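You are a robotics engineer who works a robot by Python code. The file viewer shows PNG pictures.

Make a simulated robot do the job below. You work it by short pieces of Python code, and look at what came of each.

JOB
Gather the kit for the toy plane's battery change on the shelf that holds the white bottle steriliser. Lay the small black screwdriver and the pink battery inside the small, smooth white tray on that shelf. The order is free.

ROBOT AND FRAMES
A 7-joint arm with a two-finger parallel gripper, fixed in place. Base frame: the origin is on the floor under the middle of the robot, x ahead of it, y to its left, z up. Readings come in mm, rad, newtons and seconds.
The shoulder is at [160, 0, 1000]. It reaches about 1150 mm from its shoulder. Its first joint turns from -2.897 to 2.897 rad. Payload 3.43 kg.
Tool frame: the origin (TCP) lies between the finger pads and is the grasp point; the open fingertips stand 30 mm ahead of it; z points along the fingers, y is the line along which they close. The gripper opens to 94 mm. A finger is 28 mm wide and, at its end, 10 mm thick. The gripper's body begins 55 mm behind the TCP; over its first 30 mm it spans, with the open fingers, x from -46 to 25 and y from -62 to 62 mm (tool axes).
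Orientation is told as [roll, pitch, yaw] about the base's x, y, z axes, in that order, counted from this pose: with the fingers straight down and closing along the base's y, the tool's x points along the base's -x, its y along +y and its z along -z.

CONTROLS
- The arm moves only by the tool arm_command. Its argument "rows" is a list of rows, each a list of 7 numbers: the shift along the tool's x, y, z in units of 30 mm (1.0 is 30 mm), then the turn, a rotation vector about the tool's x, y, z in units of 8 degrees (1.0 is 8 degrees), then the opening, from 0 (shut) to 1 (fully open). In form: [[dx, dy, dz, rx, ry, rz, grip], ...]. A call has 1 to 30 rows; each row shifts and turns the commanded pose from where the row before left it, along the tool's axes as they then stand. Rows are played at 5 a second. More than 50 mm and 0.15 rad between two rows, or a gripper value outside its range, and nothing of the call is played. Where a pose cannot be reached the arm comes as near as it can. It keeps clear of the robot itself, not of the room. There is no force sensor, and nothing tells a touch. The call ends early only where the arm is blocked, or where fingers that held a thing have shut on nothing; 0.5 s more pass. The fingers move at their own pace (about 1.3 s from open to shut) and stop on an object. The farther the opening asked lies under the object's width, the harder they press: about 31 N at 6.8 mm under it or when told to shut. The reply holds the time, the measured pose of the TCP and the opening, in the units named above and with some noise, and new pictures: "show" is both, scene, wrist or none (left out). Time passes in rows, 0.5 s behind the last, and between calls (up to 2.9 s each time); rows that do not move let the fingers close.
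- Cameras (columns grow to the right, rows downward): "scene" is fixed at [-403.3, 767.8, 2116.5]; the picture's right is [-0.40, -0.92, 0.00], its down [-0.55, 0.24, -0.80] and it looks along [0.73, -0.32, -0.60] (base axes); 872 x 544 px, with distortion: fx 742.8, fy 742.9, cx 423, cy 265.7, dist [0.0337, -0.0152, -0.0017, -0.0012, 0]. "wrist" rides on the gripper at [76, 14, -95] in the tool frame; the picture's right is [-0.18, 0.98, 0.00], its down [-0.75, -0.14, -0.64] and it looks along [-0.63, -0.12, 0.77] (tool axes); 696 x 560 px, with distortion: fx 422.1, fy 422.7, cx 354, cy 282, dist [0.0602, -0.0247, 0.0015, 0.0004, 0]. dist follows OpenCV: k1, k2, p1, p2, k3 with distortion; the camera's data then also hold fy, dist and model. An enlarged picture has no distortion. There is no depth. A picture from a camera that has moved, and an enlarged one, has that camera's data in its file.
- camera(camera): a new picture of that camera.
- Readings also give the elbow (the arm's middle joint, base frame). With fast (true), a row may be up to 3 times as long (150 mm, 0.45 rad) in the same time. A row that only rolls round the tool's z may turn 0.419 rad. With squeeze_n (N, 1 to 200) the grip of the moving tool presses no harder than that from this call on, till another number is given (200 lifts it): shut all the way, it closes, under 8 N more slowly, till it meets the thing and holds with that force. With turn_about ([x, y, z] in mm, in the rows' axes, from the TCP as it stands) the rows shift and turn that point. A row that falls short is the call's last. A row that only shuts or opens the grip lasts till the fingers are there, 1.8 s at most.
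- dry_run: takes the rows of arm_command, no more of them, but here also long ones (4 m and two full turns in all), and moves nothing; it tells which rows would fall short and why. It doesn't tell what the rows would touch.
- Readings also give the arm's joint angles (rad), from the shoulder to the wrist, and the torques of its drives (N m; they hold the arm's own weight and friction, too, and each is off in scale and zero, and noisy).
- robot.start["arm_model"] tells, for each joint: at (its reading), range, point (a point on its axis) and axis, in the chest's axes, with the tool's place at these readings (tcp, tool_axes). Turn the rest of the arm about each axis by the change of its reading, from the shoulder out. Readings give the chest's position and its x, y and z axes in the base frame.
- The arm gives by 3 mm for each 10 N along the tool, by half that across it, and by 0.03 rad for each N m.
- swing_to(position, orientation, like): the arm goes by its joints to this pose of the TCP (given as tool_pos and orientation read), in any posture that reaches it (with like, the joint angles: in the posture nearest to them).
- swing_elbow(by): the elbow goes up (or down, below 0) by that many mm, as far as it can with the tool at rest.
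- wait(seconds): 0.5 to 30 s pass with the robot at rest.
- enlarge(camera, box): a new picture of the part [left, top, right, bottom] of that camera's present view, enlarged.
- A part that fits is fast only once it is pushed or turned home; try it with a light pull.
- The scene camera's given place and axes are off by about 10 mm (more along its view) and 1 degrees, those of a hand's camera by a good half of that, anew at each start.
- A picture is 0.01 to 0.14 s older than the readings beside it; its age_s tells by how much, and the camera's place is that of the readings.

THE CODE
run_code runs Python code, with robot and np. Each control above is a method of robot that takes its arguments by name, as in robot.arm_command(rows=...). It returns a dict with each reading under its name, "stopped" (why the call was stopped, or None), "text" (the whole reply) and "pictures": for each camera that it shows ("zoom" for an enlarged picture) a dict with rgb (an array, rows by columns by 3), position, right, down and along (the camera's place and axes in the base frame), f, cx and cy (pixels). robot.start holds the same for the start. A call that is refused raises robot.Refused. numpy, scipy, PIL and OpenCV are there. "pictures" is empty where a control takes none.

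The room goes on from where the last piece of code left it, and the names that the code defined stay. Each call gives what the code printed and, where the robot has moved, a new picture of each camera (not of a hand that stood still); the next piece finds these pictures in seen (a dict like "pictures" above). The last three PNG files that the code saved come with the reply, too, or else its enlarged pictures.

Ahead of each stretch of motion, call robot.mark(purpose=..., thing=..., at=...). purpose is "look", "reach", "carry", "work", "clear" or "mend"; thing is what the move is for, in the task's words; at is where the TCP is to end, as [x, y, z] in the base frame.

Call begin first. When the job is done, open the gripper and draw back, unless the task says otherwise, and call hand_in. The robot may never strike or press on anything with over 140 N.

Request:
begin()

```text
The code runs in /workdir/runs/start0.
time_s: 0.0
tool_pos: [88.5, 403.6, 1503.2]
orientation: [0.001, 0.001, 0.002]
gripper_width: 93.6
joint angles: [-1.71, -0.049, 0.035, 1.225, 0.002, 1.965, 1.747]
joint torques: [0.07, -13.58, -0.05, -12.48, -0.04, 0.17, -0.01]
elbow: [152.8, 19.0, 1500.4]
chest position: [159.9, 0.5, 999.6]
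chest axes: [[1.0, 0.0004, -0.0003], [-0.0004, 1.0, 0.0], [0.0003, 0.0, 1.0]]
at 0 s; pictures: scene, wrist
```

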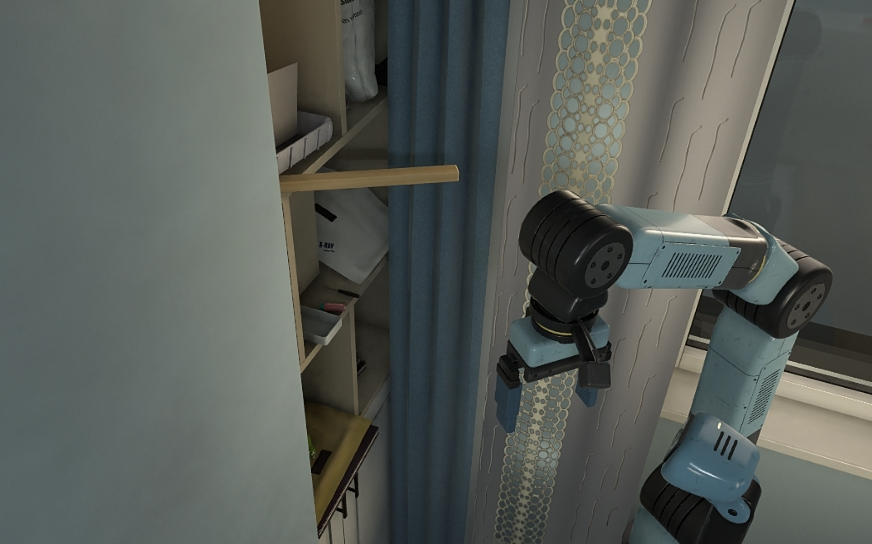

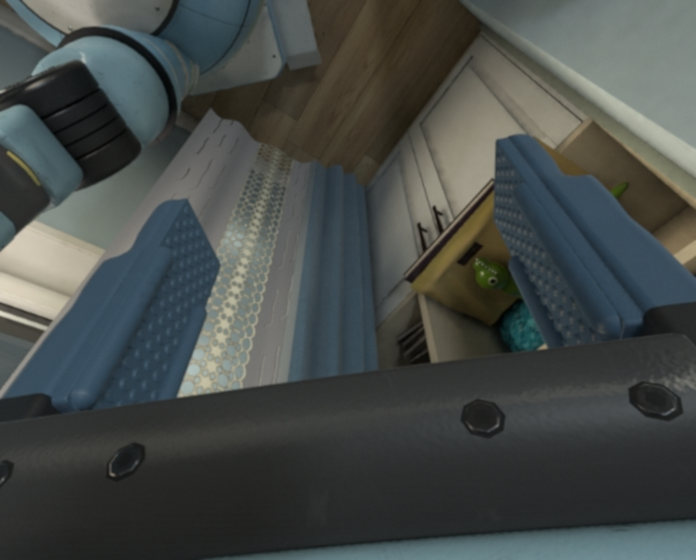

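```python
import json
s=robot.start
print({k:v for k,v in s.items() if k not in('pictures',)})
for k,p in s['pictures'].items(): print(k,{a:b for a,b in p.items() if a!='rgb'})
from PIL import Image
z=robot.enlarge(camera='scene',box=[270,250,400,380])
print(z['text'])
print({a:b for a,b in z['pictures']['zoom'].items() if a!='rgb'})
z2=robot.enlarge(camera='scene',box=[240,0,500,280])
z3=robot.enlarge(camera='scene',box=[260,320,460,544])
```

```text
{'stopped': None, 'text': 'time_s: 0.0\ntool_pos: [88.5, 403.6, 1503.2]\norientation: [0.001, 0.001, 0.002]\ngripper_width: 93.6\njoint angles: [-1.71, -0.049, 0.035, 1.225, 0.002, 1.965, 1.747]\njoint torques: [0.07, -13.58, -0.05, -12.48, -0.04, 0.17, -0.01]\nelbow: [152.8, 19.0, 1500.4]\nchest position: [159.9, 0.5, 999.6]\nchest axes: [[1.0, 0.0004, -0.0003], [-0.0004, 1.0, 0.0], [0.0003, 0.0, 1.0]]', 'time_s': 0.0, 'tool_pos': [88.5, 403.6, 1503.2], 'orientation': [0.001, 0.001, 0.002], 'gripper_width': 93.6, 'joint angles': [-1.71, -0.049, 0.035, 1.225, 0.002, 1.965, 1.747], 'joint torques': [0.07, -13.58, -0.05, -12.48, -0.04, 0.17, -0.01], 'elbow': [152.8, 19.0, 1500.4], 'chest position': [159.9, 0.5, 999.6], 'chest axes': [[1.0, 0.0004, -0.0003], [-0.0004, 1.0, 0.0], [0.0003, 0.0, 1.0]], 'arm_model': {'at': [-1.7106, -0.04887, 0.03526, 1.22522, 0.00227, 1.96524, 1.74638], 'range': [[-2.86234, 2.86234], [-1.46608, 2.05949], [-2.56563, 2.56563], [0.03491, 2.56563], [-2.86234, 2.86234], [-2.00713, 2.00713], [-3.00197, 3.00197]], 'point': [[-0.2, 0.0, -158.5], [-0.3, 0.0, 1.5], [0.7, -7.3, 150.8], [-4.4, 18.0, 501.2], [-24.5, 130.2, 595.1], [-73.0, 403.3, 710.6], [-73.0, 403.3, 640.6]], 'axis': [[0.0003, 0.0, -1.0], [-0.9902, -0.1393, -0.0003], [0.0066, -0.0485, 0.9988], [-0.9847, -0.1741, -0.002], [-0.1614, 0.909, 0.3843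], [-0.9846, -0.1749, 0.0001], [-0.0001, 0.0001, -1.0]], 'slides': [False, False, False, False, False, False, False], 'tcp': [-73.0, 403.3, 505.6], 'tool_axes': [[-1.0, -0.0003, 0.0001], [-0.0003, 1.0, 0.0001], [-0.0001, 0.0001, -1.0]]}}
scene {'position': array([-403.3,  767.8, 2116.5]), 'right': array([-0.3977, -0.9175,  0.    ]), 'down': array([-0.5536,  0.2399, -0.7975]), 'along': array([ 0.7317, -0.3172, -0.6033]), 'f': 742.8, 'cx': 423.0, 'cy': 265.7, 'fy': 742.9, 'dist': array([ 0.0337, -0.0152, -0.0017, -0.0012,  0.    ]), 'model': 'radial', 'age_s': 0.048}
wrist {'position': array([  12.1,  417.5, 1598.1]), 'right': array([1.822e-01, 9.832e-01, 3.000e-04]), 'down': array([ 0.7538, -0.1399,  0.6421]), 'along': array([ 0.6314, -0.1167, -0.7667]), 'f': 422.1, 'cx': 354.0, 'cy': 282.0, 'fy': 422.7, 'dist': array([ 0.0602, -0.0247,  0.0015,  0.0004,  0.    ]), 'model': 'radial', 'age_s': 0.014}
4.19 times; it has an f, cx and cy of its own
{'position': array([-403.3,  767.8, 2116.5]), 'right': array([-0.3977, -0.9175,  0.    ]), 'down': array([-0.5536,  0.2399, -0.7975]), 'along': array([ 0.7317, -0.3172, -0.6033]), 'f': 3114.0, 'cx': 804.1, 'cy': 65.8, 'age_s': 0.048}
at 0 s; pictures: 002_zoom.png, 003_zoom.png, 004_zoom.png
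```

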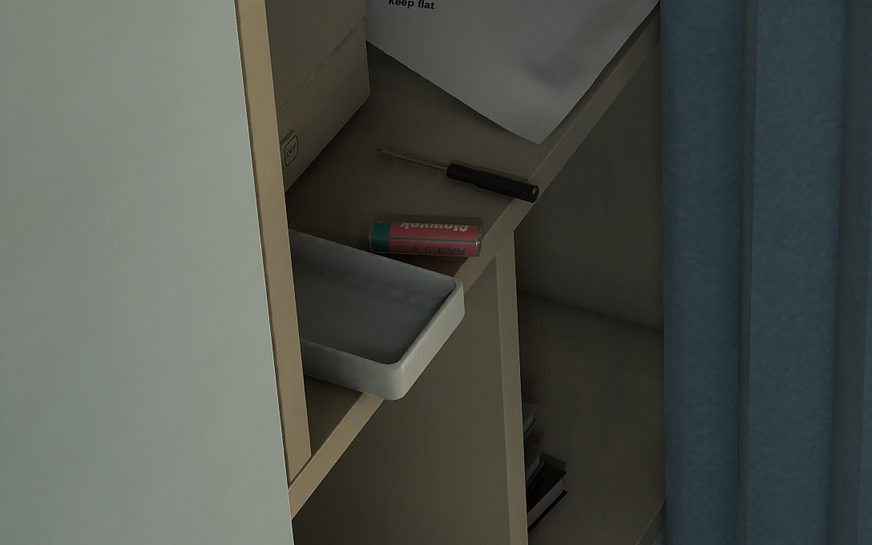

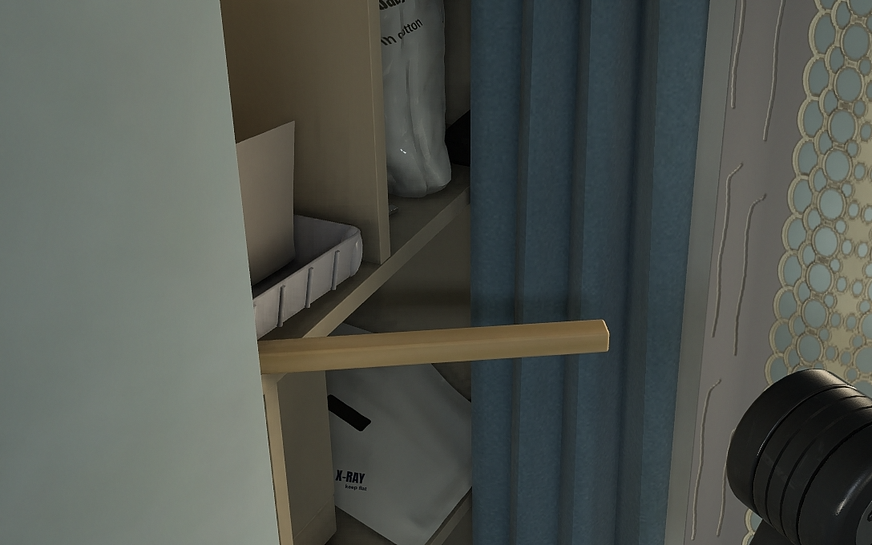

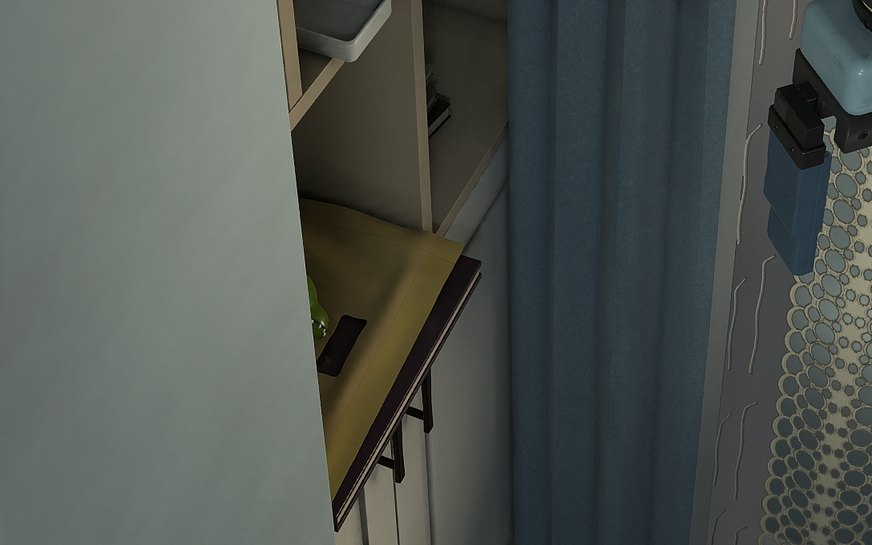

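```python
import cv2
def ray(p,u,v):
    K=np.array([[p['f'],0,p['cx']],[0,p.get('fy',p['f']),p['cy']],[0,0,1.]])
    d=p.get('dist',None)
    if d is not None:
        x,y=cv2.undistortPoints(np.array([[[u,v]]],float),K,np.array(d,float))[0,0]
    else:
        x,y=(u-p['cx'])/p['f'],(v-p['cy'])/p.get('fy',p['f'])
    r=np.array(p['right'])*x+np.array(p['down'])*y+np.array(p['along'])
    return np.array(p['position'],float),r/np.linalg.norm(r)
def tri(*rays):
    A=np.zeros((3,3));b=np.zeros(3)
    for o,d in rays:
        M=np.eye(3)-np.outer(d,d);A+=M;b+=M@o
    X=np.linalg.solve(A,b)
    return X,[float(np.linalg.norm(np.cross(X-o,d))) for o,d in rays]
def onz(r,z):
    o,d=r;return o+d*(z-o[2])/d[2]
def proj(p,X):
    X=np.atleast_2d(np.array(X,float))-np.array(p['position'])
    c=np.stack([X@np.array(p['right']),X@np.array(p['down']),X@np.array(p['along'])],1)
    K=np.array([[p['f'],0,p['cx']],[0,p.get('fy',p['f']),p['cy']],[0,0,1.]])
    d=np.array(p.get('dist',np.zeros(5)),float)
    return cv2.projectPoints(c,np.zeros(3),np.zeros(3),K,d)[0][:,0]
S0=s['pictures']['scene'];W0=s['pictures']['wrist']
Z1=z['pictures']['zoom'];Z2=z2['pictures']['zoom'];Z3=z3['pictures']['zoom']
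w1=robot.enlarge(camera='wrist',box=[360,120,660,380])['pictures']['zoom']
w2=robot.enlarge(camera='wrist',box=[400,0,696,300])['pictures']['zoom']
z4=robot.enlarge(camera='scene',box=[260,140,480,240])['pictures']['zoom']
```

```text
at 0 s; pictures: 005_zoom.png, 006_zoom.png, 007_zoom.png
```

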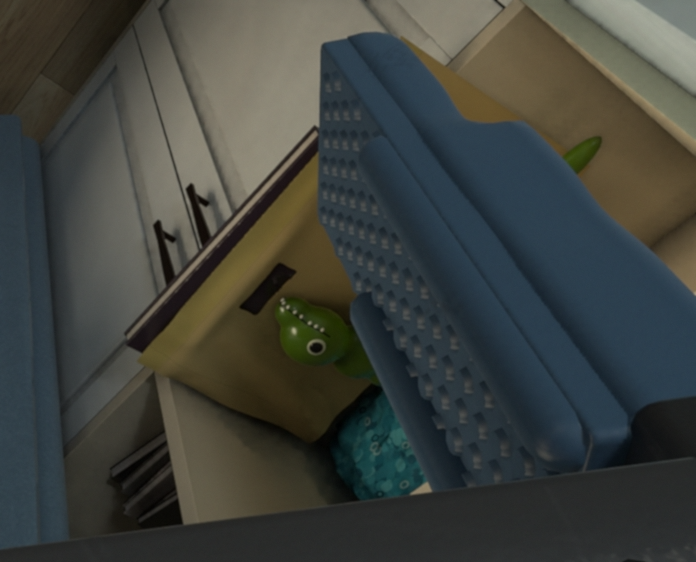

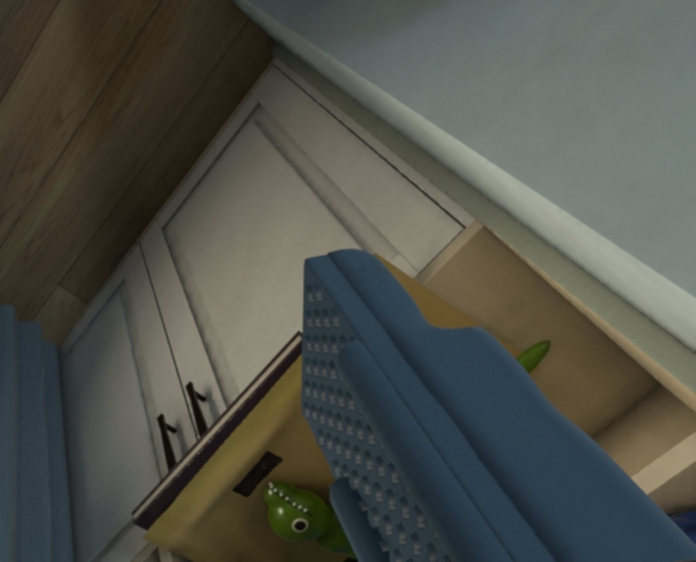

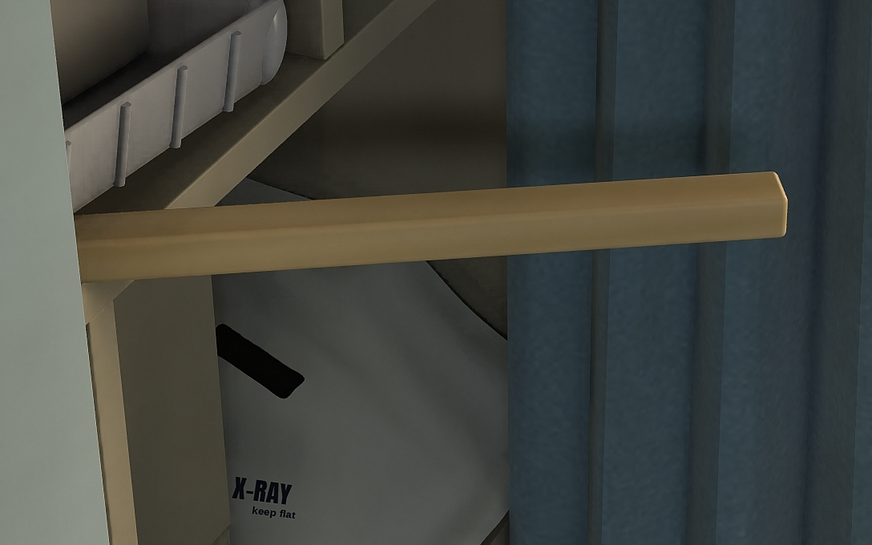

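```python
np.set_printoptions(precision=2,suppress=True)
for n,a,b in [('book',(481,262),(128,343)),('div',(428,232),(160,375)),('h1',(429,432),(157,222)),('h2',(400,482),(190,186)),('env corner',(464,243),(139,360)),('label',(365,320),(254,314)),('label2',(341,374),(279,263))]:
    print(n,tri(ray(Z3,*a),ray(w1,*b)))
# floor line of cabinet
for uv in [(273,65),(140,240),(62,347)]:
    print('floor',onz(ray(w2,*uv),0), onz(ray(w2,*uv),80))
# shelf front edge direction from horizontal edge
for nm,P,a,b in [('mid',Z1,(290,487),(660,5)),('top',z4,(165,207),(420,0))]:
    A=onz(ray(P,*a),1200);B=onz(ray(P,*b),1200);print(nm,A,B,np.degrees(np.arctan2(*(B-A)[1::-1])))
```

```text
book (array([645.04, 421.3 , 839.27]), [3.4999745342152444, 3.4999745342153687])
div (array([704.02, 451.61, 831.84]), [3.2879980282361814, 3.287998028236339])
h1 (array([660.37, 479.47, 594.86]), [1.4166346070077602, 1.4166346070076603])
h2 (array([615.62, 524.11, 596.8 ]), [0.44046413448169425, 0.4404641344816533])
env corner (array([663.02, 430.4 , 849.37]), [2.9005706715803203, 2.9005706715803017])
label (array([590.69, 546.02, 884.09]), [5.422260707960649, 5.422260707960479])
label2 (array([563.13, 577.26, 852.84]), [0.5061471412447162, 0.5061471412444157])
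floor [366.88 771.35   0.  ] [349.12 753.64  80.  ]
floor [631.04 511.65   0.  ] [600.06 506.94  80.  ]
floor [833.73 320.8   -0.  ] [792.6  325.64  80.  ]
mid [ 527.77  596.04 1200.  ] [ 783.26  332.06 1200.  ] -45.936234258158514
top [1167.9  409.2 1200. ] [1373.02  168.06 1200.  ] -49.615502131684245
at 0 s; pictures: none, as the robot has not moved
```

```python
N=np.array([1,1,0])/2**.5;T=np.array([-1,1,0])/2**.5;U=np.array([0,0,1.])
def sf(X): X=np.array(X);return np.array([X@N,X@T,X[2]])
def bf(n,t,z): return N*n+T*t+U*z
def onn(r,n):
    o,d=r;return o+d*(n-o@N)/(d@N)
print('cam',sf(S0['position']),'tcp',sf(s['tool_pos']),'shoulder',sf([160,0,1000]))
for nm,P,uv in [('mid edge L',Z1,(290,487)),('mid edge R',Z1,(660,5)),('top edge',z4,(165,207)),('top edge R',z4,(420,0)),('top under',z4,(115,298)),('div top',Z1,(497,256)),('side',Z1,(311,455)),('side2',Z1,(289,483)),('up div',z4,(325,60)),('bar root',z4,(80,282)),('bar root t',z4,(80,215))]:
    print(nm,sf(onn(ray(P,*uv),813)))
zs=1165
for nm,uv,h in [('bat L',(372,238),7),('bat R',(480,240),7),('sd tip',(376,150),3),('sd h0',(449,170),5),('sd h1',(536,193),5),('tray FR',(461,281),22),('tray FL',(396,368),22),('tray FLb',(396,400),0),('tray R back',(289,229),22),('tray L back',(302,341),22),('ster',(369,97),0),('ster2',(286,192),0),('xray',(540,143),0)]:
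    print(nm,sf(onz(ray(Z1,*uv),zs+h)))
for zz in (1540,1570,1600,1650):
    print(zz,'bar',sf(onz(ray(z4,80,250),zz)),sf(onz(ray(z4,786,200),zz)))
# wall edge, curtain
for nm,P,uv in [('wall edge top',S0,(259,0)),('wall edge bot',S0,(318,540)),('curt edge',S0,(389,20)),('curt edge',S0,(390,530))]:
    o,d=ray(P,*uv);print(nm,sf(o),sf(d)/np.linalg.norm(d[:2]))
for uv in [(462,3),(480,27),(368,185),(355,170),(310,162),(260,140),(213,110),(180,118)]:
    print(uv,sf(onz(ray(W0,*uv),0)),onz(ray(W0,*uv),0))
```

```text
cam [ 257.74  828.09 2116.5 ] tcp [ 347.97  222.81 1503.2 ] shoulder [ 113.14 -113.14 1000.  ]
mid edge L [ 813.     21.63 1168.69]
mid edge R [ 813.   -371.65 1157.97]
top edge [ 813.    -55.58 1522.99]
top edge R [ 813.   -293.24 1504.82]
top under [ 813.    -12.02 1505.6 ]
div top [ 813.   -175.7  1141.35]
side [ 813.      2.73 1170.55]
side2 [ 813.     21.96 1171.38]
up div [ 813.   -197.48 1519.96]
bar root [ 813.     10.3  1525.63]
bar root t [ 813.      4.37 1551.78]
bat L [ 855.71 -134.29 1172.  ]
bat R [ 808.01 -151.58 1172.  ]
sd tip [ 887.6 -198.  1168. ]
sd h0 [ 846.27 -195.05 1170.  ]
sd h1 [ 799.71 -194.68 1170.  ]
tray FR [ 794.52 -107.05 1187.  ]
tray FL [ 795.    -44.56 1187.  ]
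tray FLb [ 798.02  -46.62 1165.  ]
tray R back [ 884.96 -110.61 1187.  ]
tray L back [ 841.89  -44.92 1187.  ]
ster [ 912.76 -237.68 1165.  ]
ster2 [ 914.66 -156.6  1165.  ]
xray [ 817.38 -235.7  1165.  ]
1540 bar [ 811.26   10.03 1540.  ] [ 575.21 -123.75 1540.  ]
1570 bar [ 782.45   52.6  1570.  ] [ 558.69  -74.22 1570.  ]
1600 bar [ 753.65   95.17 1600.  ] [ 542.17  -24.69 1600.  ]
1650 bar [ 705.64  166.12 1650.  ] [ 514.64   57.87 1650.  ]
wall edge top [ 257.74  828.09 2116.5 ] [ 0.56 -0.83 -0.31]
wall edge bot [ 257.74  828.09 2116.5 ] [ 0.58 -0.82 -1.51]
curt edge [ 257.74  828.09 2116.5 ] [ 0.41 -0.91 -0.34]
curt edge [ 257.74  828.09 2116.5 ] [ 0.44 -0.9  -1.52]
(462, 3) [695.07 315.8    0.  ] [268.19 714.79   0.  ]
(480, 27) [788.67 301.75   0.  ] [344.31 771.04   0.  ]
(368, 185) [ 814.12 -352.69    0.  ] [825.06 326.28   0.  ]
(355, 170) [ 732.48 -328.98    0.  ] [750.56 285.32   0.  ]
(310, 162) [ 566.03 -402.72    0.  ] [685.01 115.48   0.  ]
(260, 140) [ 364.06 -435.67    0.  ] [565.5  -50.63   0.  ]
(213, 110) [ 175.27 -433.24    0.  ] [ 430.28 -182.41    0.  ]
(180, 118) [  87.52 -529.66    0.  ] [ 436.41 -312.64    0.  ]
at 0 s; pictures: none, as the robot has not moved
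```

```python
from scipy.spatial.transform import Rotation as Rot, Slerp
R0=np.diag([-1.,1,-1])
def Rof(o): return Rot.from_euler('xyz',o).as_matrix()@R0
def Rtool(yaw,tilt):
    # yaw: heading of the approach in base frame (deg); tilt from vertical toward heading
    h=np.array([np.cos(np.radians(yaw)),np.sin(np.radians(yaw)),0]);a=np.radians(tilt)
    zt=h*np.sin(a)-U*np.cos(a);xt=-h*np.cos(a)-U*np.sin(a)
    return np.stack([xt,np.cross(zt,xt),zt],1)
AM=s['arm_model'];CH=np.array([160,0,1000.])
def fk(q):
    R=np.eye(3);p=np.zeros(3);pts=[];axs=[]
    for i in range(7):
        P=np.array(AM['point'][i]);a=np.array(AM['axis'][i]);a=a/np.linalg.norm(a)
        pts.append(R@P+p+CH);axs.append(R@a)
        Ri=Rot.from_rotvec(a*(q[i]-AM['at'][i])).as_matrix()
        p=p+R@(P-Ri@P);R=R@Ri
    return R@np.array(AM['tcp'])+p+CH,R@np.array(AM['tool_axes']).T,np.array(pts),np.array(axs)
def ik(p,R,q0,it=30):
    q=np.array(q0,float)
    for _ in range(it):
        x,Rx,pts,axs=fk(q)
        e=np.r_[(p-x)/1000,Rot.from_matrix(R@Rx.T).as_rotvec()]
        J=np.stack([np.r_[np.cross(axs[i],(x-pts[i])/1000),axs[i]] for i in range(7)],1)
        q+=J.T@np.linalg.solve(J@J.T+1e-6*np.eye(6),e)
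    return q
def rows_from(p,R,poses):
    rows=[]
    for (p2,R2,g) in poses:
        d=R.T@(p2-p)/30;w=np.degrees(Rot.from_matrix(R.T@R2).as_rotvec())/8
        rows.append([float(v) for v in (*d,*w,g)]);p,R=p2,R2
    return rows
def bez(P,u):
    P=[np.array(x,float) for x in P]
    while len(P)>1:P=[a*(1-u)+b*u for a,b in zip(P[:-1],P[1:])]
    return P[0]
def ease(u): return u*u*(3-2*u)
def path(P,Ra,Rb,ga,gb,n):
    us=np.linspace(0,1,400);X=np.array([bez(P,u) for u in us]);L=np.r_[0,np.cumsum(np.linalg.norm(np.diff(X,axis=0),axis=1))]
    sl=Slerp([0,1],Rot.from_matrix([Ra,Rb]));out=[]
    for i in range(1,n+1):
        e=ease(i/n);u=np.interp(e*L[-1],L,us) if L[-1]>1e-6 else e
        out.append((bez(P,u),sl(e).as_matrix(),ga+(gb-ga)*e))
    return out
p0=np.array(s['tool_pos']);Rs=Rof(s['orientation']);q0=np.array(s['joint angles'])
pl=path([p0,bf(400,60,1300),bf(500,-120,1240),bf(740,-130,1240)],Rs,Rtool(45,28),1,1,24)
q=q0
for p,R,g in pl[1::2]:
    q=ik(p,R,q);x,_,pts,_=fk(q);print(sf(p),'el',sf(pts[3]),'j5',sf(pts[4]),'wr',sf(pts[5]),q)
print(robot.dry_run(rows=rows_from(p0,Rs,pl))['text'])
g1=robot.enlarge(camera='scene',box=[470,290,650,450])['pictures']['zoom']
g2=robot.enlarge(camera='scene',box=[490,170,850,400])['pictures']['zoom']
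Z5=robot.enlarge(camera='scene',box=[290,275,375,355])['pictures']['zoom']
```

```text
[ 350.52  214.92 1493.49] el [ 115.89 -107.12 1501.5 ] j5 [ 184.19  -12.26 1591.76] wr [ 348.65  215.43 1698.48] [-1.7  -0.07  0.03  1.28 -0.01  1.93  1.71]
[ 358.15  192.56 1467.25] el [ 100.15 -128.74 1501.13] j5 [ 175.09  -31.9  1583.69] wr [ 351.05  195.03 1672.11] [-1.69 -0.13  0.01  1.4  -0.04  1.86  1.63]
[ 371.5   157.35 1429.5 ] el [  79.04 -156.66 1498.47] j5 [ 163.8   -59.35 1570.28] wr [ 356.36  162.35 1633.88] [-1.67 -0.2  -0.03  1.55 -0.08  1.75  1.5 ]
[ 392.03  111.2  1385.74] el [  57.2  -184.79 1493.2 ] j5 [ 154.14  -90.65 1552.79] wr [ 366.65  118.65 1589.03] [-1.65 -0.27 -0.09  1.72 -0.14  1.63  1.35]
[ 421.86   57.23 1341.64] el [  39.93 -207.38 1487.08] j5 [ 150.57 -121.58 1534.08] wr [ 384.76   66.44 1543.05] [-1.63 -0.32 -0.18  1.86 -0.21  1.49  1.17]
[ 463.23    0.64 1302.54] el [  33.88 -218.47 1483.84] j5 [ 158.32 -146.83 1518.36] wr [ 413.72   10.5  1501.22] [-1.62 -0.35 -0.3   1.96 -0.27  1.33  0.98]
[ 516.73  -51.13 1272.68] el [  45.98 -213.22 1486.78] j5 [ 182.06 -160.47 1509.36] wr [ 454.99  -41.85 1467.94] [-1.61 -0.32 -0.45  2.   -0.31  1.17  0.76]
[ 578.57  -90.51 1253.85] el [  77.66 -190.16 1494.28] j5 [ 221.29 -158.17 1506.87] wr [ 505.58  -82.93 1445.26] [-1.63 -0.23 -0.63  1.97 -0.29  1.02  0.52]
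[ 640.18 -114.38 1244.43] el [ 120.99 -150.8  1500.04] j5 [ 268.06 -138.99 1506.44] wr [ 557.62 -109.18 1432.  ] [-1.66 -0.11 -0.79  1.9  -0.16  0.91  0.27]
[ 692.16 -125.54 1240.89] el [ 164.98 -103.67 1498.74] j5 [ 312.48 -109.4  1503.33] wr [ 602.27 -122.84 1425.11] [-1.66  0.03 -0.91  1.82  0.03  0.85  0.01]
[ 727.25 -129.3  1240.06] el [ 198.07  -72.42 1492.57] j5 [ 344.79  -88.31 1498.02] wr [ 632.67 -128.53 1421.93] [-1.6   0.13 -0.93  1.75  0.19  0.84 -0.16]
[ 740. -130. 1240.] el [ 210.26  -63.67 1489.5 ] j5 [ 356.64  -82.27 1495.59] wr [ 643.75 -129.98 1421.  ] [-1.57  0.16 -0.93  1.73  0.23  0.84 -0.21]
every row is in reach
at 0 s; pictures: scene, wrist, 009_zoom.png, 010_zoom.png, 011_zoom.png
```

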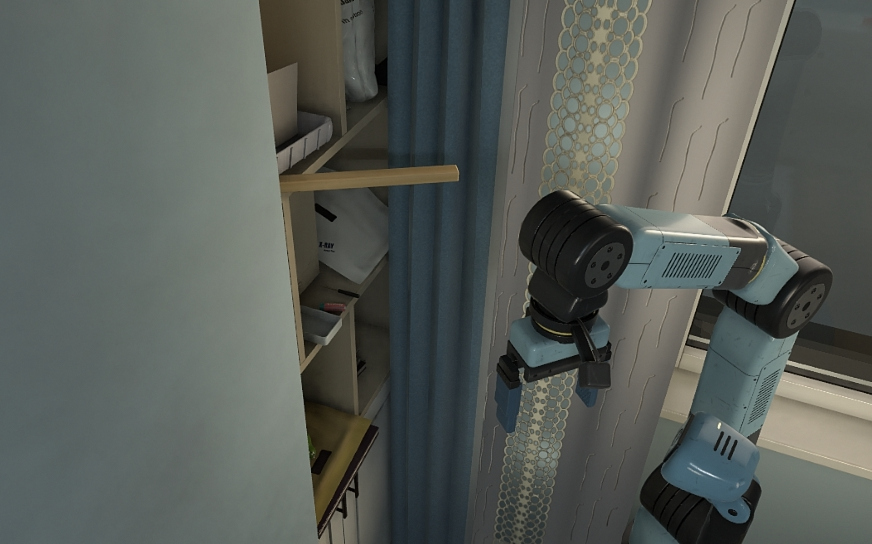

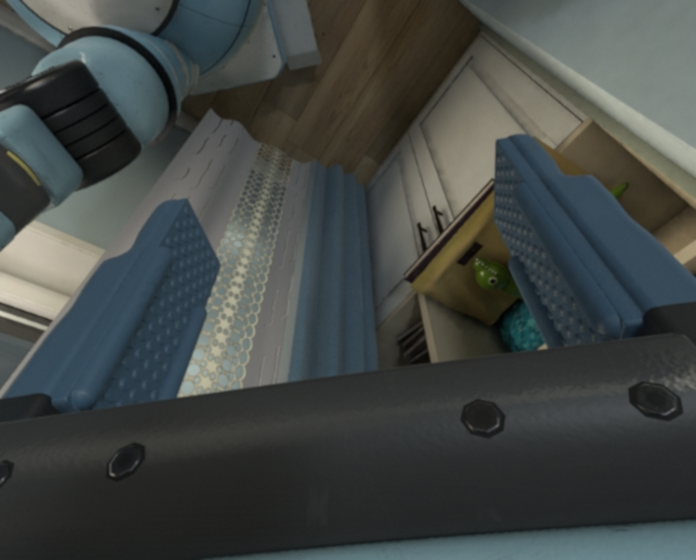

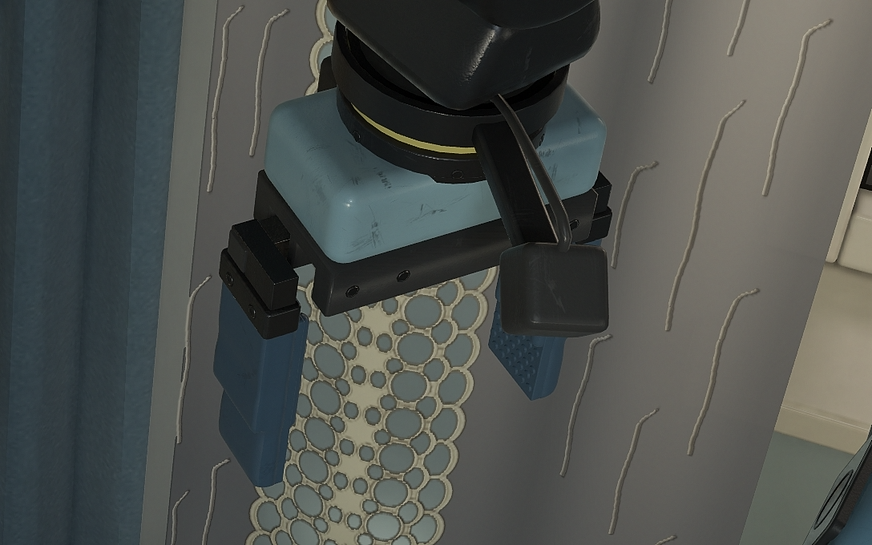

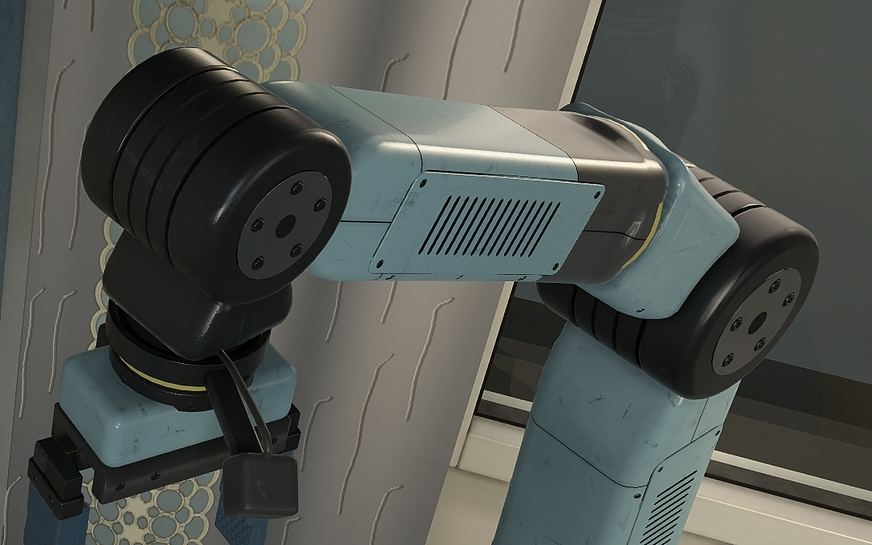

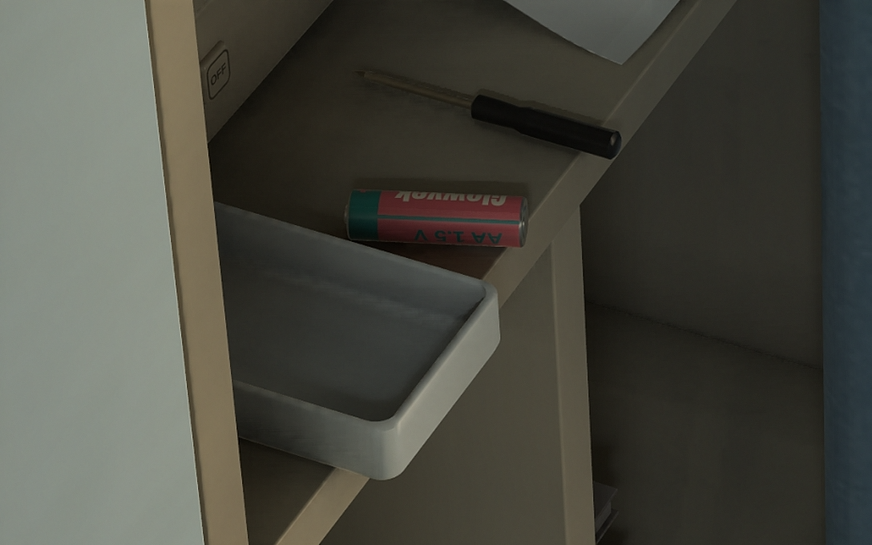

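```python
cmd={'p':p0.copy(),'R':Rs.copy(),'g':1.0}
log=[]
def go(ctrl,Rb,gb,n,show='both',**kw):
    pl=path([cmd['p']]+list(ctrl),cmd['R'],Rb,cmd['g'],gb,n)
    return play(pl,show,**kw)
def play(pl,show='both',**kw):
    r=robot.arm_command(rows=rows_from(cmd['p'],cmd['R'],pl),show=show,**kw)
    cmd.update(p=pl[-1][0].copy(),R=pl[-1][1].copy(),g=pl[-1][2]);log.append(r)
    x,_,pts,_=fk(r['joint angles'])
    print('stopped',r['stopped'],'t',r['time_s'],'tcp',sf(r['tool_pos']),'cmd',sf(cmd['p']),'rot err',np.degrees(Rot.from_matrix(cmd['R'].T@Rof(r['orientation'])).as_rotvec()),'w',r['gripper_width'])
    print('q',r['joint angles'],'tq',r['joint torques'],'elbow',sf(r['elbow']),'j5',sf(pts[4]),'wr',sf(pts[5]))
    return r
tgt=bf(575,-125,1258)
robot.mark(purpose='reach',thing='pink battery',at=[float(v) for v in tgt])
r1=go([bf(385,80,1320),bf(470,-100,1260),tgt],Rtool(45,25),1.0,18)
W1=r1['pictures']['wrist'];S1=r1['pictures']['scene']
```

```text
stopped None t 4.8 tcp [ 573.61 -122.75 1258.2 ] cmd [ 575. -125. 1258.] rot err [ 0.07 -0.1   0.28] w 93.6
q [-1.747, -0.339, -0.738, 2.004, -0.38, 0.983, 0.356] tq [0.03, -0.89, 3.63, -14.27, -0.29, -0.29, 0.01] elbow [  60.53 -242.68 1480.7 ] j5 [ 201.77 -207.82 1498.65] wr [ 485.14 -122.39 1446.87]
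at 5 s; pictures: scene, wrist
```

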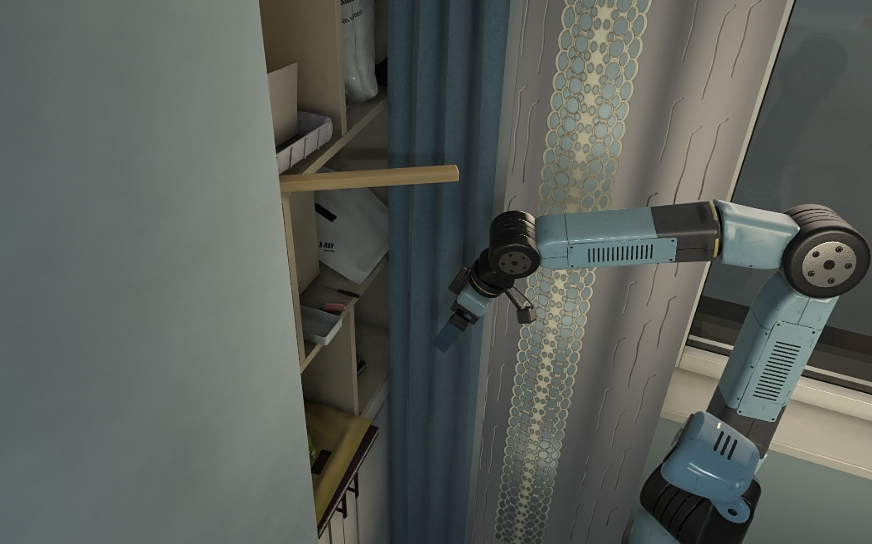

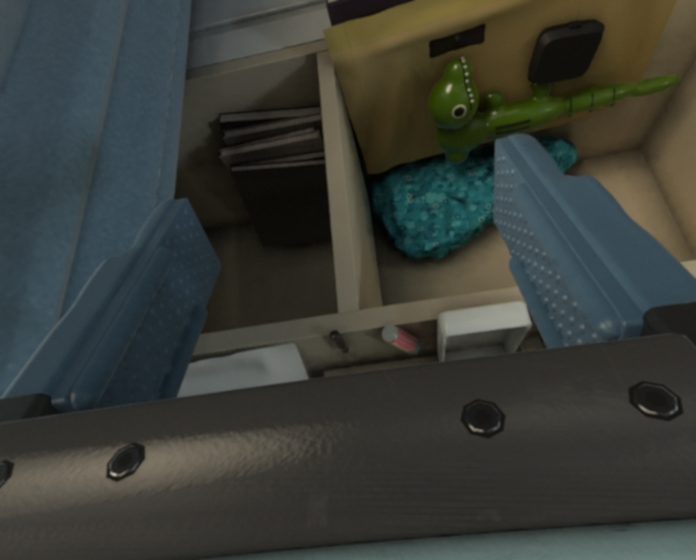

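```python
w3=robot.enlarge(camera='wrist',box=[280,260,560,400])['pictures']['zoom']
g3=robot.enlarge(camera='scene',box=[410,150,580,370])['pictures']['zoom']
```

```text
at 5 s; pictures: 015_zoom.png, 016_zoom.png
```

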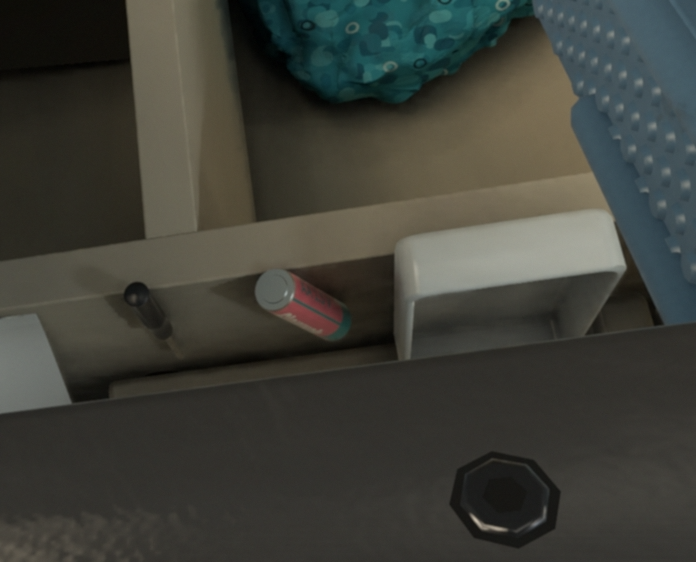

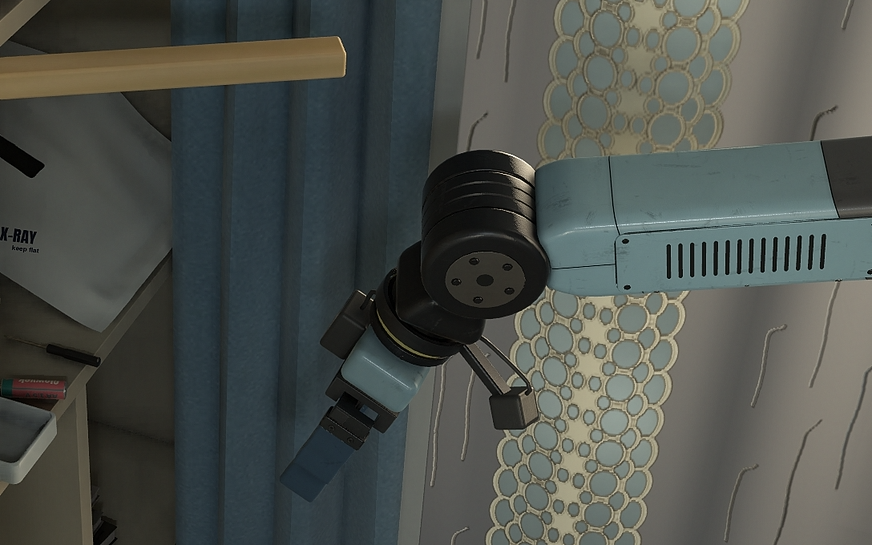

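```python
def pose(r): return np.array(r['tool_pos']),Rof(r['orientation'])
tips=np.array([[14,-46.8,30],[-14,-46.8,30],[14,46.8,30],[-14,46.8,30],[14,56.8,30],[-14,56.8,30],[14,-56.8,30]])
p1,R1=pose(r1)
print(proj(W1,p1+tips@R1.T))
print(proj(g3,p1+tips@R1.T))
print(proj(g1,p0+tips@Rs.T))
for n,a,b in [('sd end',(615,143),(136,294)),('sd h0',(473,105),(162,329)),('sd tip',(357,71),(183,357)),('bat end',(524,221),(274,290)),('bat far',(349,214),(334,323)),('xray',(621,65),(36,315)),('trayFR',(492,288),(408,298)),('trayFL',(393,427),(622,268))]:
    X,e=tri(ray(Z5,*a),ray(w3,*b));print(n,sf(X),np.array(e))
f1=robot.enlarge(camera='wrist',box=[130,170,270,290])['pictures']['zoom']
f2=robot.enlarge(camera='wrist',box=[450,120,590,240])['pictures']['zoom']
print(proj(f1,p1+tips@R1.T));print(proj(f2,p1+tips@R1.T))
```

```text
[[212.47 207.29]
 [242.02 271.16]
 [496.17 158.01]
 [493.73 232.76]
 [529.97 151.89]
 [523.38 228.2 ]
 [184.42 211.94]]
[[355.75 395.38]
 [324.11 374.96]
 [311.67 475.3 ]
 [278.36 453.77]
 [306.68 484.34]
 [273.18 462.69]
 [360.2  387.31]]
[[515.13 354.32]
 [470.67 300.17]
 [275.36 437.84]
 [235.07 379.8 ]
 [248.73 447.11]
 [208.93 388.64]
 [539.78 345.74]]
sd end [ 785.82 -169.86 1199.69] [4.94 4.94]
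sd h0 [ 831.47 -170.41 1199.11] [4.51 4.51]
sd tip [ 868.62 -169.64 1200.75] [4.04 4.04]
bat end [ 793.4  -126.06 1202.15] [4.53 4.53]
bat far [ 839.5  -109.13 1202.95] [3.95 3.95]
xray [ 801.45 -207.6  1196.66] [5.78 5.78]
trayFR [ 782.26  -85.07 1213.9 ] [4.37 4.37]
trayFL [ 780.32  -22.82 1214.78] [2.96 2.96]
[[ 403.09  174.91]
 [ 539.69  473.45]
 [1728.86  -53.85]
 [1719.71  293.92]
 [1883.91  -80.6 ]
 [1856.29  273.14]
 [ 273.59  197.26]]
[[-1089.68   407.28]
 [ -952.71   706.61]
 [  239.63   177.91]
 [  230.45   526.6 ]
 [  395.09   151.09]
 [  367.4    505.77]
 [-1219.52   429.69]]
at 5 s; pictures: 017_zoom.png, 018_zoom.png
```

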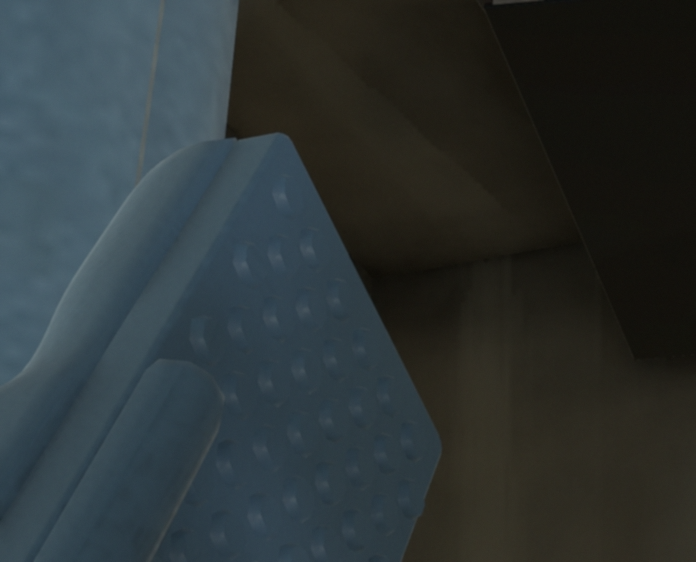

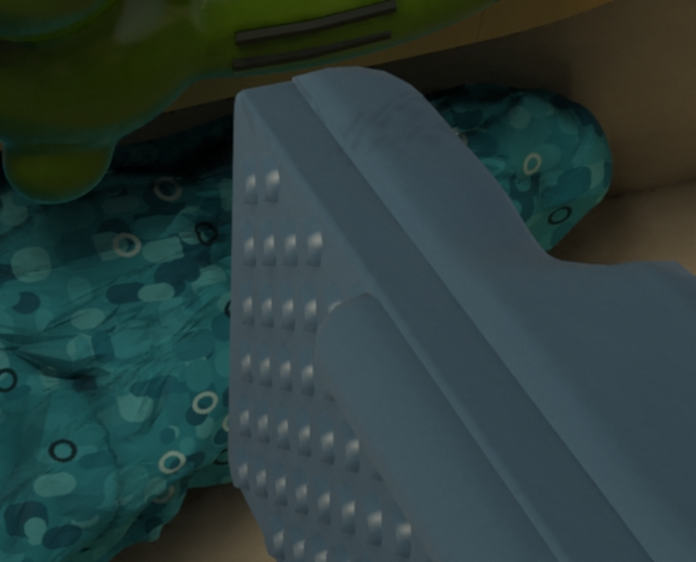

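```python
from scipy.optimize import least_squares
w4=robot.enlarge(camera='wrist',box=[300,0,520,180])['pictures']['zoom']
w5=robot.enlarge(camera='wrist',box=[500,0,696,170])['pictures']['zoom']
w6=robot.enlarge(camera='wrist',box=[315,295,435,385])['pictures']['zoom']
```

```text
at 5 s; pictures: 019_zoom.png, 020_zoom.png, 021_zoom.png
```

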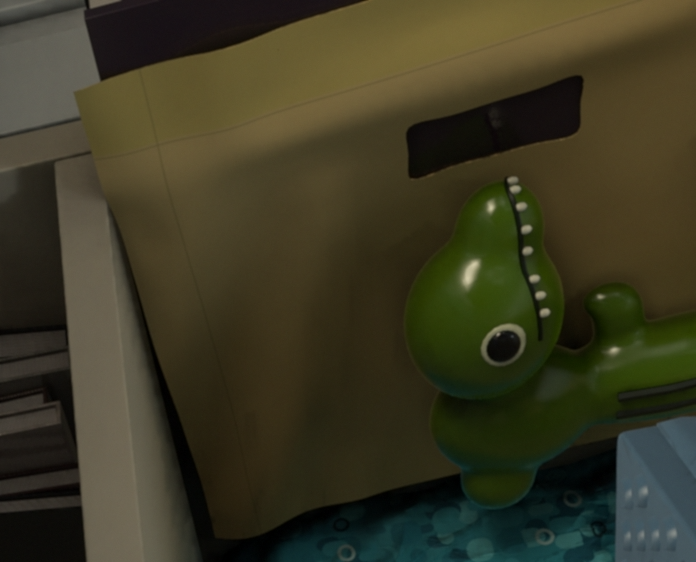

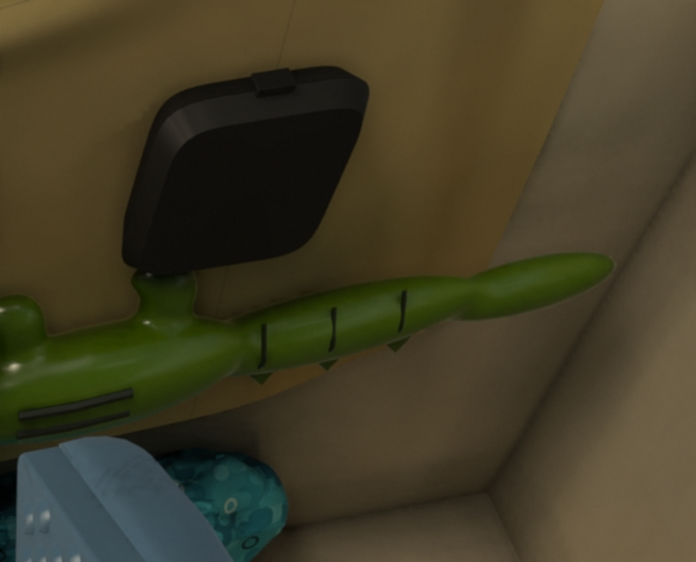

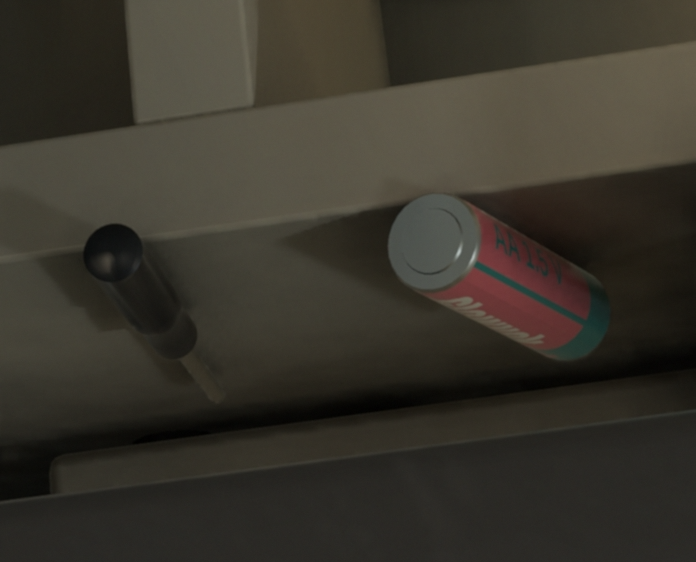

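```python
def isscene(p): return abs(p['position'][2]-2116.5)<1
cal=np.zeros(12)
def corr(p,c=None):
    c=cal if c is None else c
    k=c[:6] if isscene(p) else c[6:12]
    A=np.stack([p['right'],p['down'],p['along']],1)
    A2=A@Rot.from_rotvec(np.radians(k[3:])).as_matrix()
    q={a:b for a,b in p.items() if a!='rgb'}
    q.update(position=p['position']+A@k[:3],right=A2[:,0],down=A2[:,1],along=A2[:,2]);return q
known=[(f1,(286,131),p1+R1@[14,-46.8,30],8),(f1,(443,443),p1+R1@[-14,-46.8,30],8),(f2,(235,91),p1+R1@[14,46.8,30],8),(f2,(228,476),p1+R1@[-14,46.8,30],8),
 (g1,(531,401),p0+Rs@[14,-46.8,30],4),(g1,(488,345),p0+Rs@[-14,-46.8,30],4),(g1,(283,483),p0+Rs@[14,46.8,30],4),(g1,(257,490),p0+Rs@[14,56.8,30],5),(g1,(217,433),p0+Rs@[-14,56.8,30],5),
 (g3,(311,503),p1+R1@[14,56.8,30],3),(g3,(278,481),p1+R1@[-14,56.8,30],3)]
_,_,P0,A0=fk(s['joint angles']);_,_,P1,A1=fk(r1['joint angles'])
caps=[(g2,(286,227),P0[5],A0[5],0),(g3,(485,281),P1[5],A1[5],0),(g2,(757,323),np.array(s['elbow']),A0[3],1),(S1,(826,266),np.array(r1['elbow']),A1[3],1)]
pts_={'sd end':[(Z5,(615,143),4),(w6,(112,252),6)],'sd h0':[(Z5,(476,106),4),(w6,(172,335),6)],'sd tip':[(Z5,(357,71),4),(w6,(220,399),6)],
'bat end':[(Z5,(524,221),3),(w6,(433,242),4)],'bat far':[(Z5,(353,214),4),(w6,(570,319),6)],'xray':[(Z5,(621,65),4),(w3,(36,315),4)],
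'trayFR':[(Z5,(492,288),8),(w3,(408,298),6)],'trayFL':[(Z5,(393,427),8),(w3,(622,268),6)],
'divtopR':[(Z5,(580,204),4),(w6,(135,124),5)],'divtopL':[(Z5,(551,239),4),(w6,(254,106),5)],
'ster':[(Z1,(369,97),4),(w6,(52,457),8)],
'env':[(Z3,(464,243),2),(w1,(138,360),2.5),(w4,(75,92),3)],
'lab1':[(Z3,(366,320),2),(w1,(239,308),2.5),(w4,(406,126),3)],'lab2':[(Z3,(341,315),2),(w1,(256,316),2.5),(w4,(410,180),3)],
'lab3':[(Z3,(337,377),2),(w1,(279,262),2.5),(w4,(584,74),3)],'lab4':[(w1,(297,272),2.5),(w4,(580,133),3)],
'eye':[(w1,(316,347),2.5),(w4,(504,345),3)],'tail':[(w1,(601,138),3),(w5,(615,265),4)],
'h1':[(Z3,(429,432),3),(w1,(157,222),3)],'h2':[(Z3,(400,482),3),(w1,(190,186),3)]}
def BA(verbose=True):
    global cal,PT
    names=list(pts_)
    X0=np.concatenate([tri(*[ray(corr(p),*uv) for p,uv,_ in pts_[n]])[0] for n in names])
    sig=np.array([10,10,20,1,1,1,6,6,10,.6,.6,.6])
    def res(x):
        c=x[:12];r=[c/sig]
        for p,uv,X,sg in known:r.append((proj(corr(p,c),X)[0]-uv)/sg)
        for p,uv,P,A,k in caps:r.append((proj(corr(p,c),P+A*x[12+k])[0]-uv)/(p['f']*4/800))
        for i,n in enumerate(names):
            for p,uv,sg in pts_[n]:r.append((proj(corr(p,c),x[14+3*i:17+3*i])[0]-uv)/sg)
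        return np.concatenate(r)
    o=least_squares(res,np.r_[cal,45,55,X0],loss='soft_l1',f_scale=2,x_scale='jac')
    cal=o.x[:12];C=np.sqrt(np.diag(np.linalg.inv(o.jac.T@o.jac)))
    PT={n:o.x[14+3*i:17+3*i] for i,n in enumerate(names)}
    print('cal',cal,'\nsd',C[:12],o.x[12:14]);print('res',res(o.x))
    for i,n in enumerate(names):print(n,sf(PT[n]),C[14+3*i:17+3*i])
BA()
```

```text
cal [-4.6  -6.98 10.24  0.18 -0.1  -1.4   3.13  1.72 11.13 -0.05  0.28  0.41] 
sd [2.88 3.92 5.38 0.19 0.14 0.27 0.44 0.55 0.73 0.19 0.11 0.26] [42.34 50.81]
res [-0.46 -0.7   0.51  0.18 -0.1  -1.4   0.52  0.29  1.11 -0.08  0.46  0.68
  0.05 -1.04  0.65  0.8  -0.13 -0.02 -0.32  0.18 -0.56  0.36 -0.85  0.22
  0.37 -0.24  0.07  0.17  0.21 -0.61  0.27  0.09  0.19 -0.14  0.48 -0.34
  0.37 -0.38  0.27 -0.3   0.95 -1.12 -0.06  0.42 -0.16  0.25 -0.01  0.09
 -0.04  0.06 -0.03  0.21 -0.1   0.15 -0.02  0.41 -0.13  0.23 -0.    0.07
 -0.03  0.05  0.04 -0.2   0.13 -0.19 -0.   -0.08  0.03 -0.06  0.02  0.19
 -0.07  0.14  0.03 -0.39  0.12 -0.21  0.   -0.11  0.04 -0.06  0.04 -0.19
  0.08 -0.11 -0.18  0.29 -0.47  0.5   0.08 -0.01  0.15  0.17 -0.08 -0.17
 -0.01  0.19  0.1  -0.14  0.34 -0.13 -0.06 -0.06 -0.08 -0.14  0.18  0.14
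 -0.01 -0.17  0.15  0.2  -0.01 -0.1   0.16  0.29  0.   -0.14  0.07  0.11
 -0.   -0.08 -0.16 -0.32 -0.14 -0.44 -0.2  -0.34 -0.17 -0.48]
sd end [ 791.45 -169.14 1203.05] [2.25 1.59 1.55]
sd h0 [ 835.87 -169.28 1202.49] [2.34 1.75 1.65]
sd tip [ 874.17 -168.69 1203.26] [2.43 1.89 1.75]
bat end [ 797.76 -125.54 1205.81] [1.65 1.57 1.28]
bat far [ 842.32 -108.84 1206.46] [1.88 1.86 1.52]
xray [ 808.27 -206.88 1199.49] [2.88 1.64 1.99]
trayFR [ 786.26  -85.6  1217.62] [2.56 2.36 2.07]
trayFL [ 783.3   -24.59 1218.51] [2.02 2.43 1.91]
divtopR [ 801.92 -166.23 1180.38] [2.19 1.61 1.62]
divtopL [ 802.37 -148.79 1180.21] [2.03 1.64 1.57]
ster [ 896.92 -202.94 1203.32] [3.44 2.23 2.2 ]
env [ 764.47 -152.25  878.41] [2.93 1.59 4.46]
lab1 [803.6  -42.83 878.06] [2.17 1.89 3.81]
lab2 [827.15 -41.39 875.56] [2.24 1.98 3.82]
lab3 [798.59  17.92 877.63] [1.85 1.94 3.6 ]
lab4 [821.41  18.91 877.21] [2.25 3.26 5.21]
eye [864.58 -15.06 926.06] [2.72 3.51 4.86]
tail [927.06 264.96 886.97] [1.82 3.88 4.64]
h1 [780.99 -99.09 664.95] [13.41  3.27 19.22]
h2 [782.01 -41.4  663.08] [11.76  2.97 17.71]
at 5 s; pictures: none, as the robot has not moved
```

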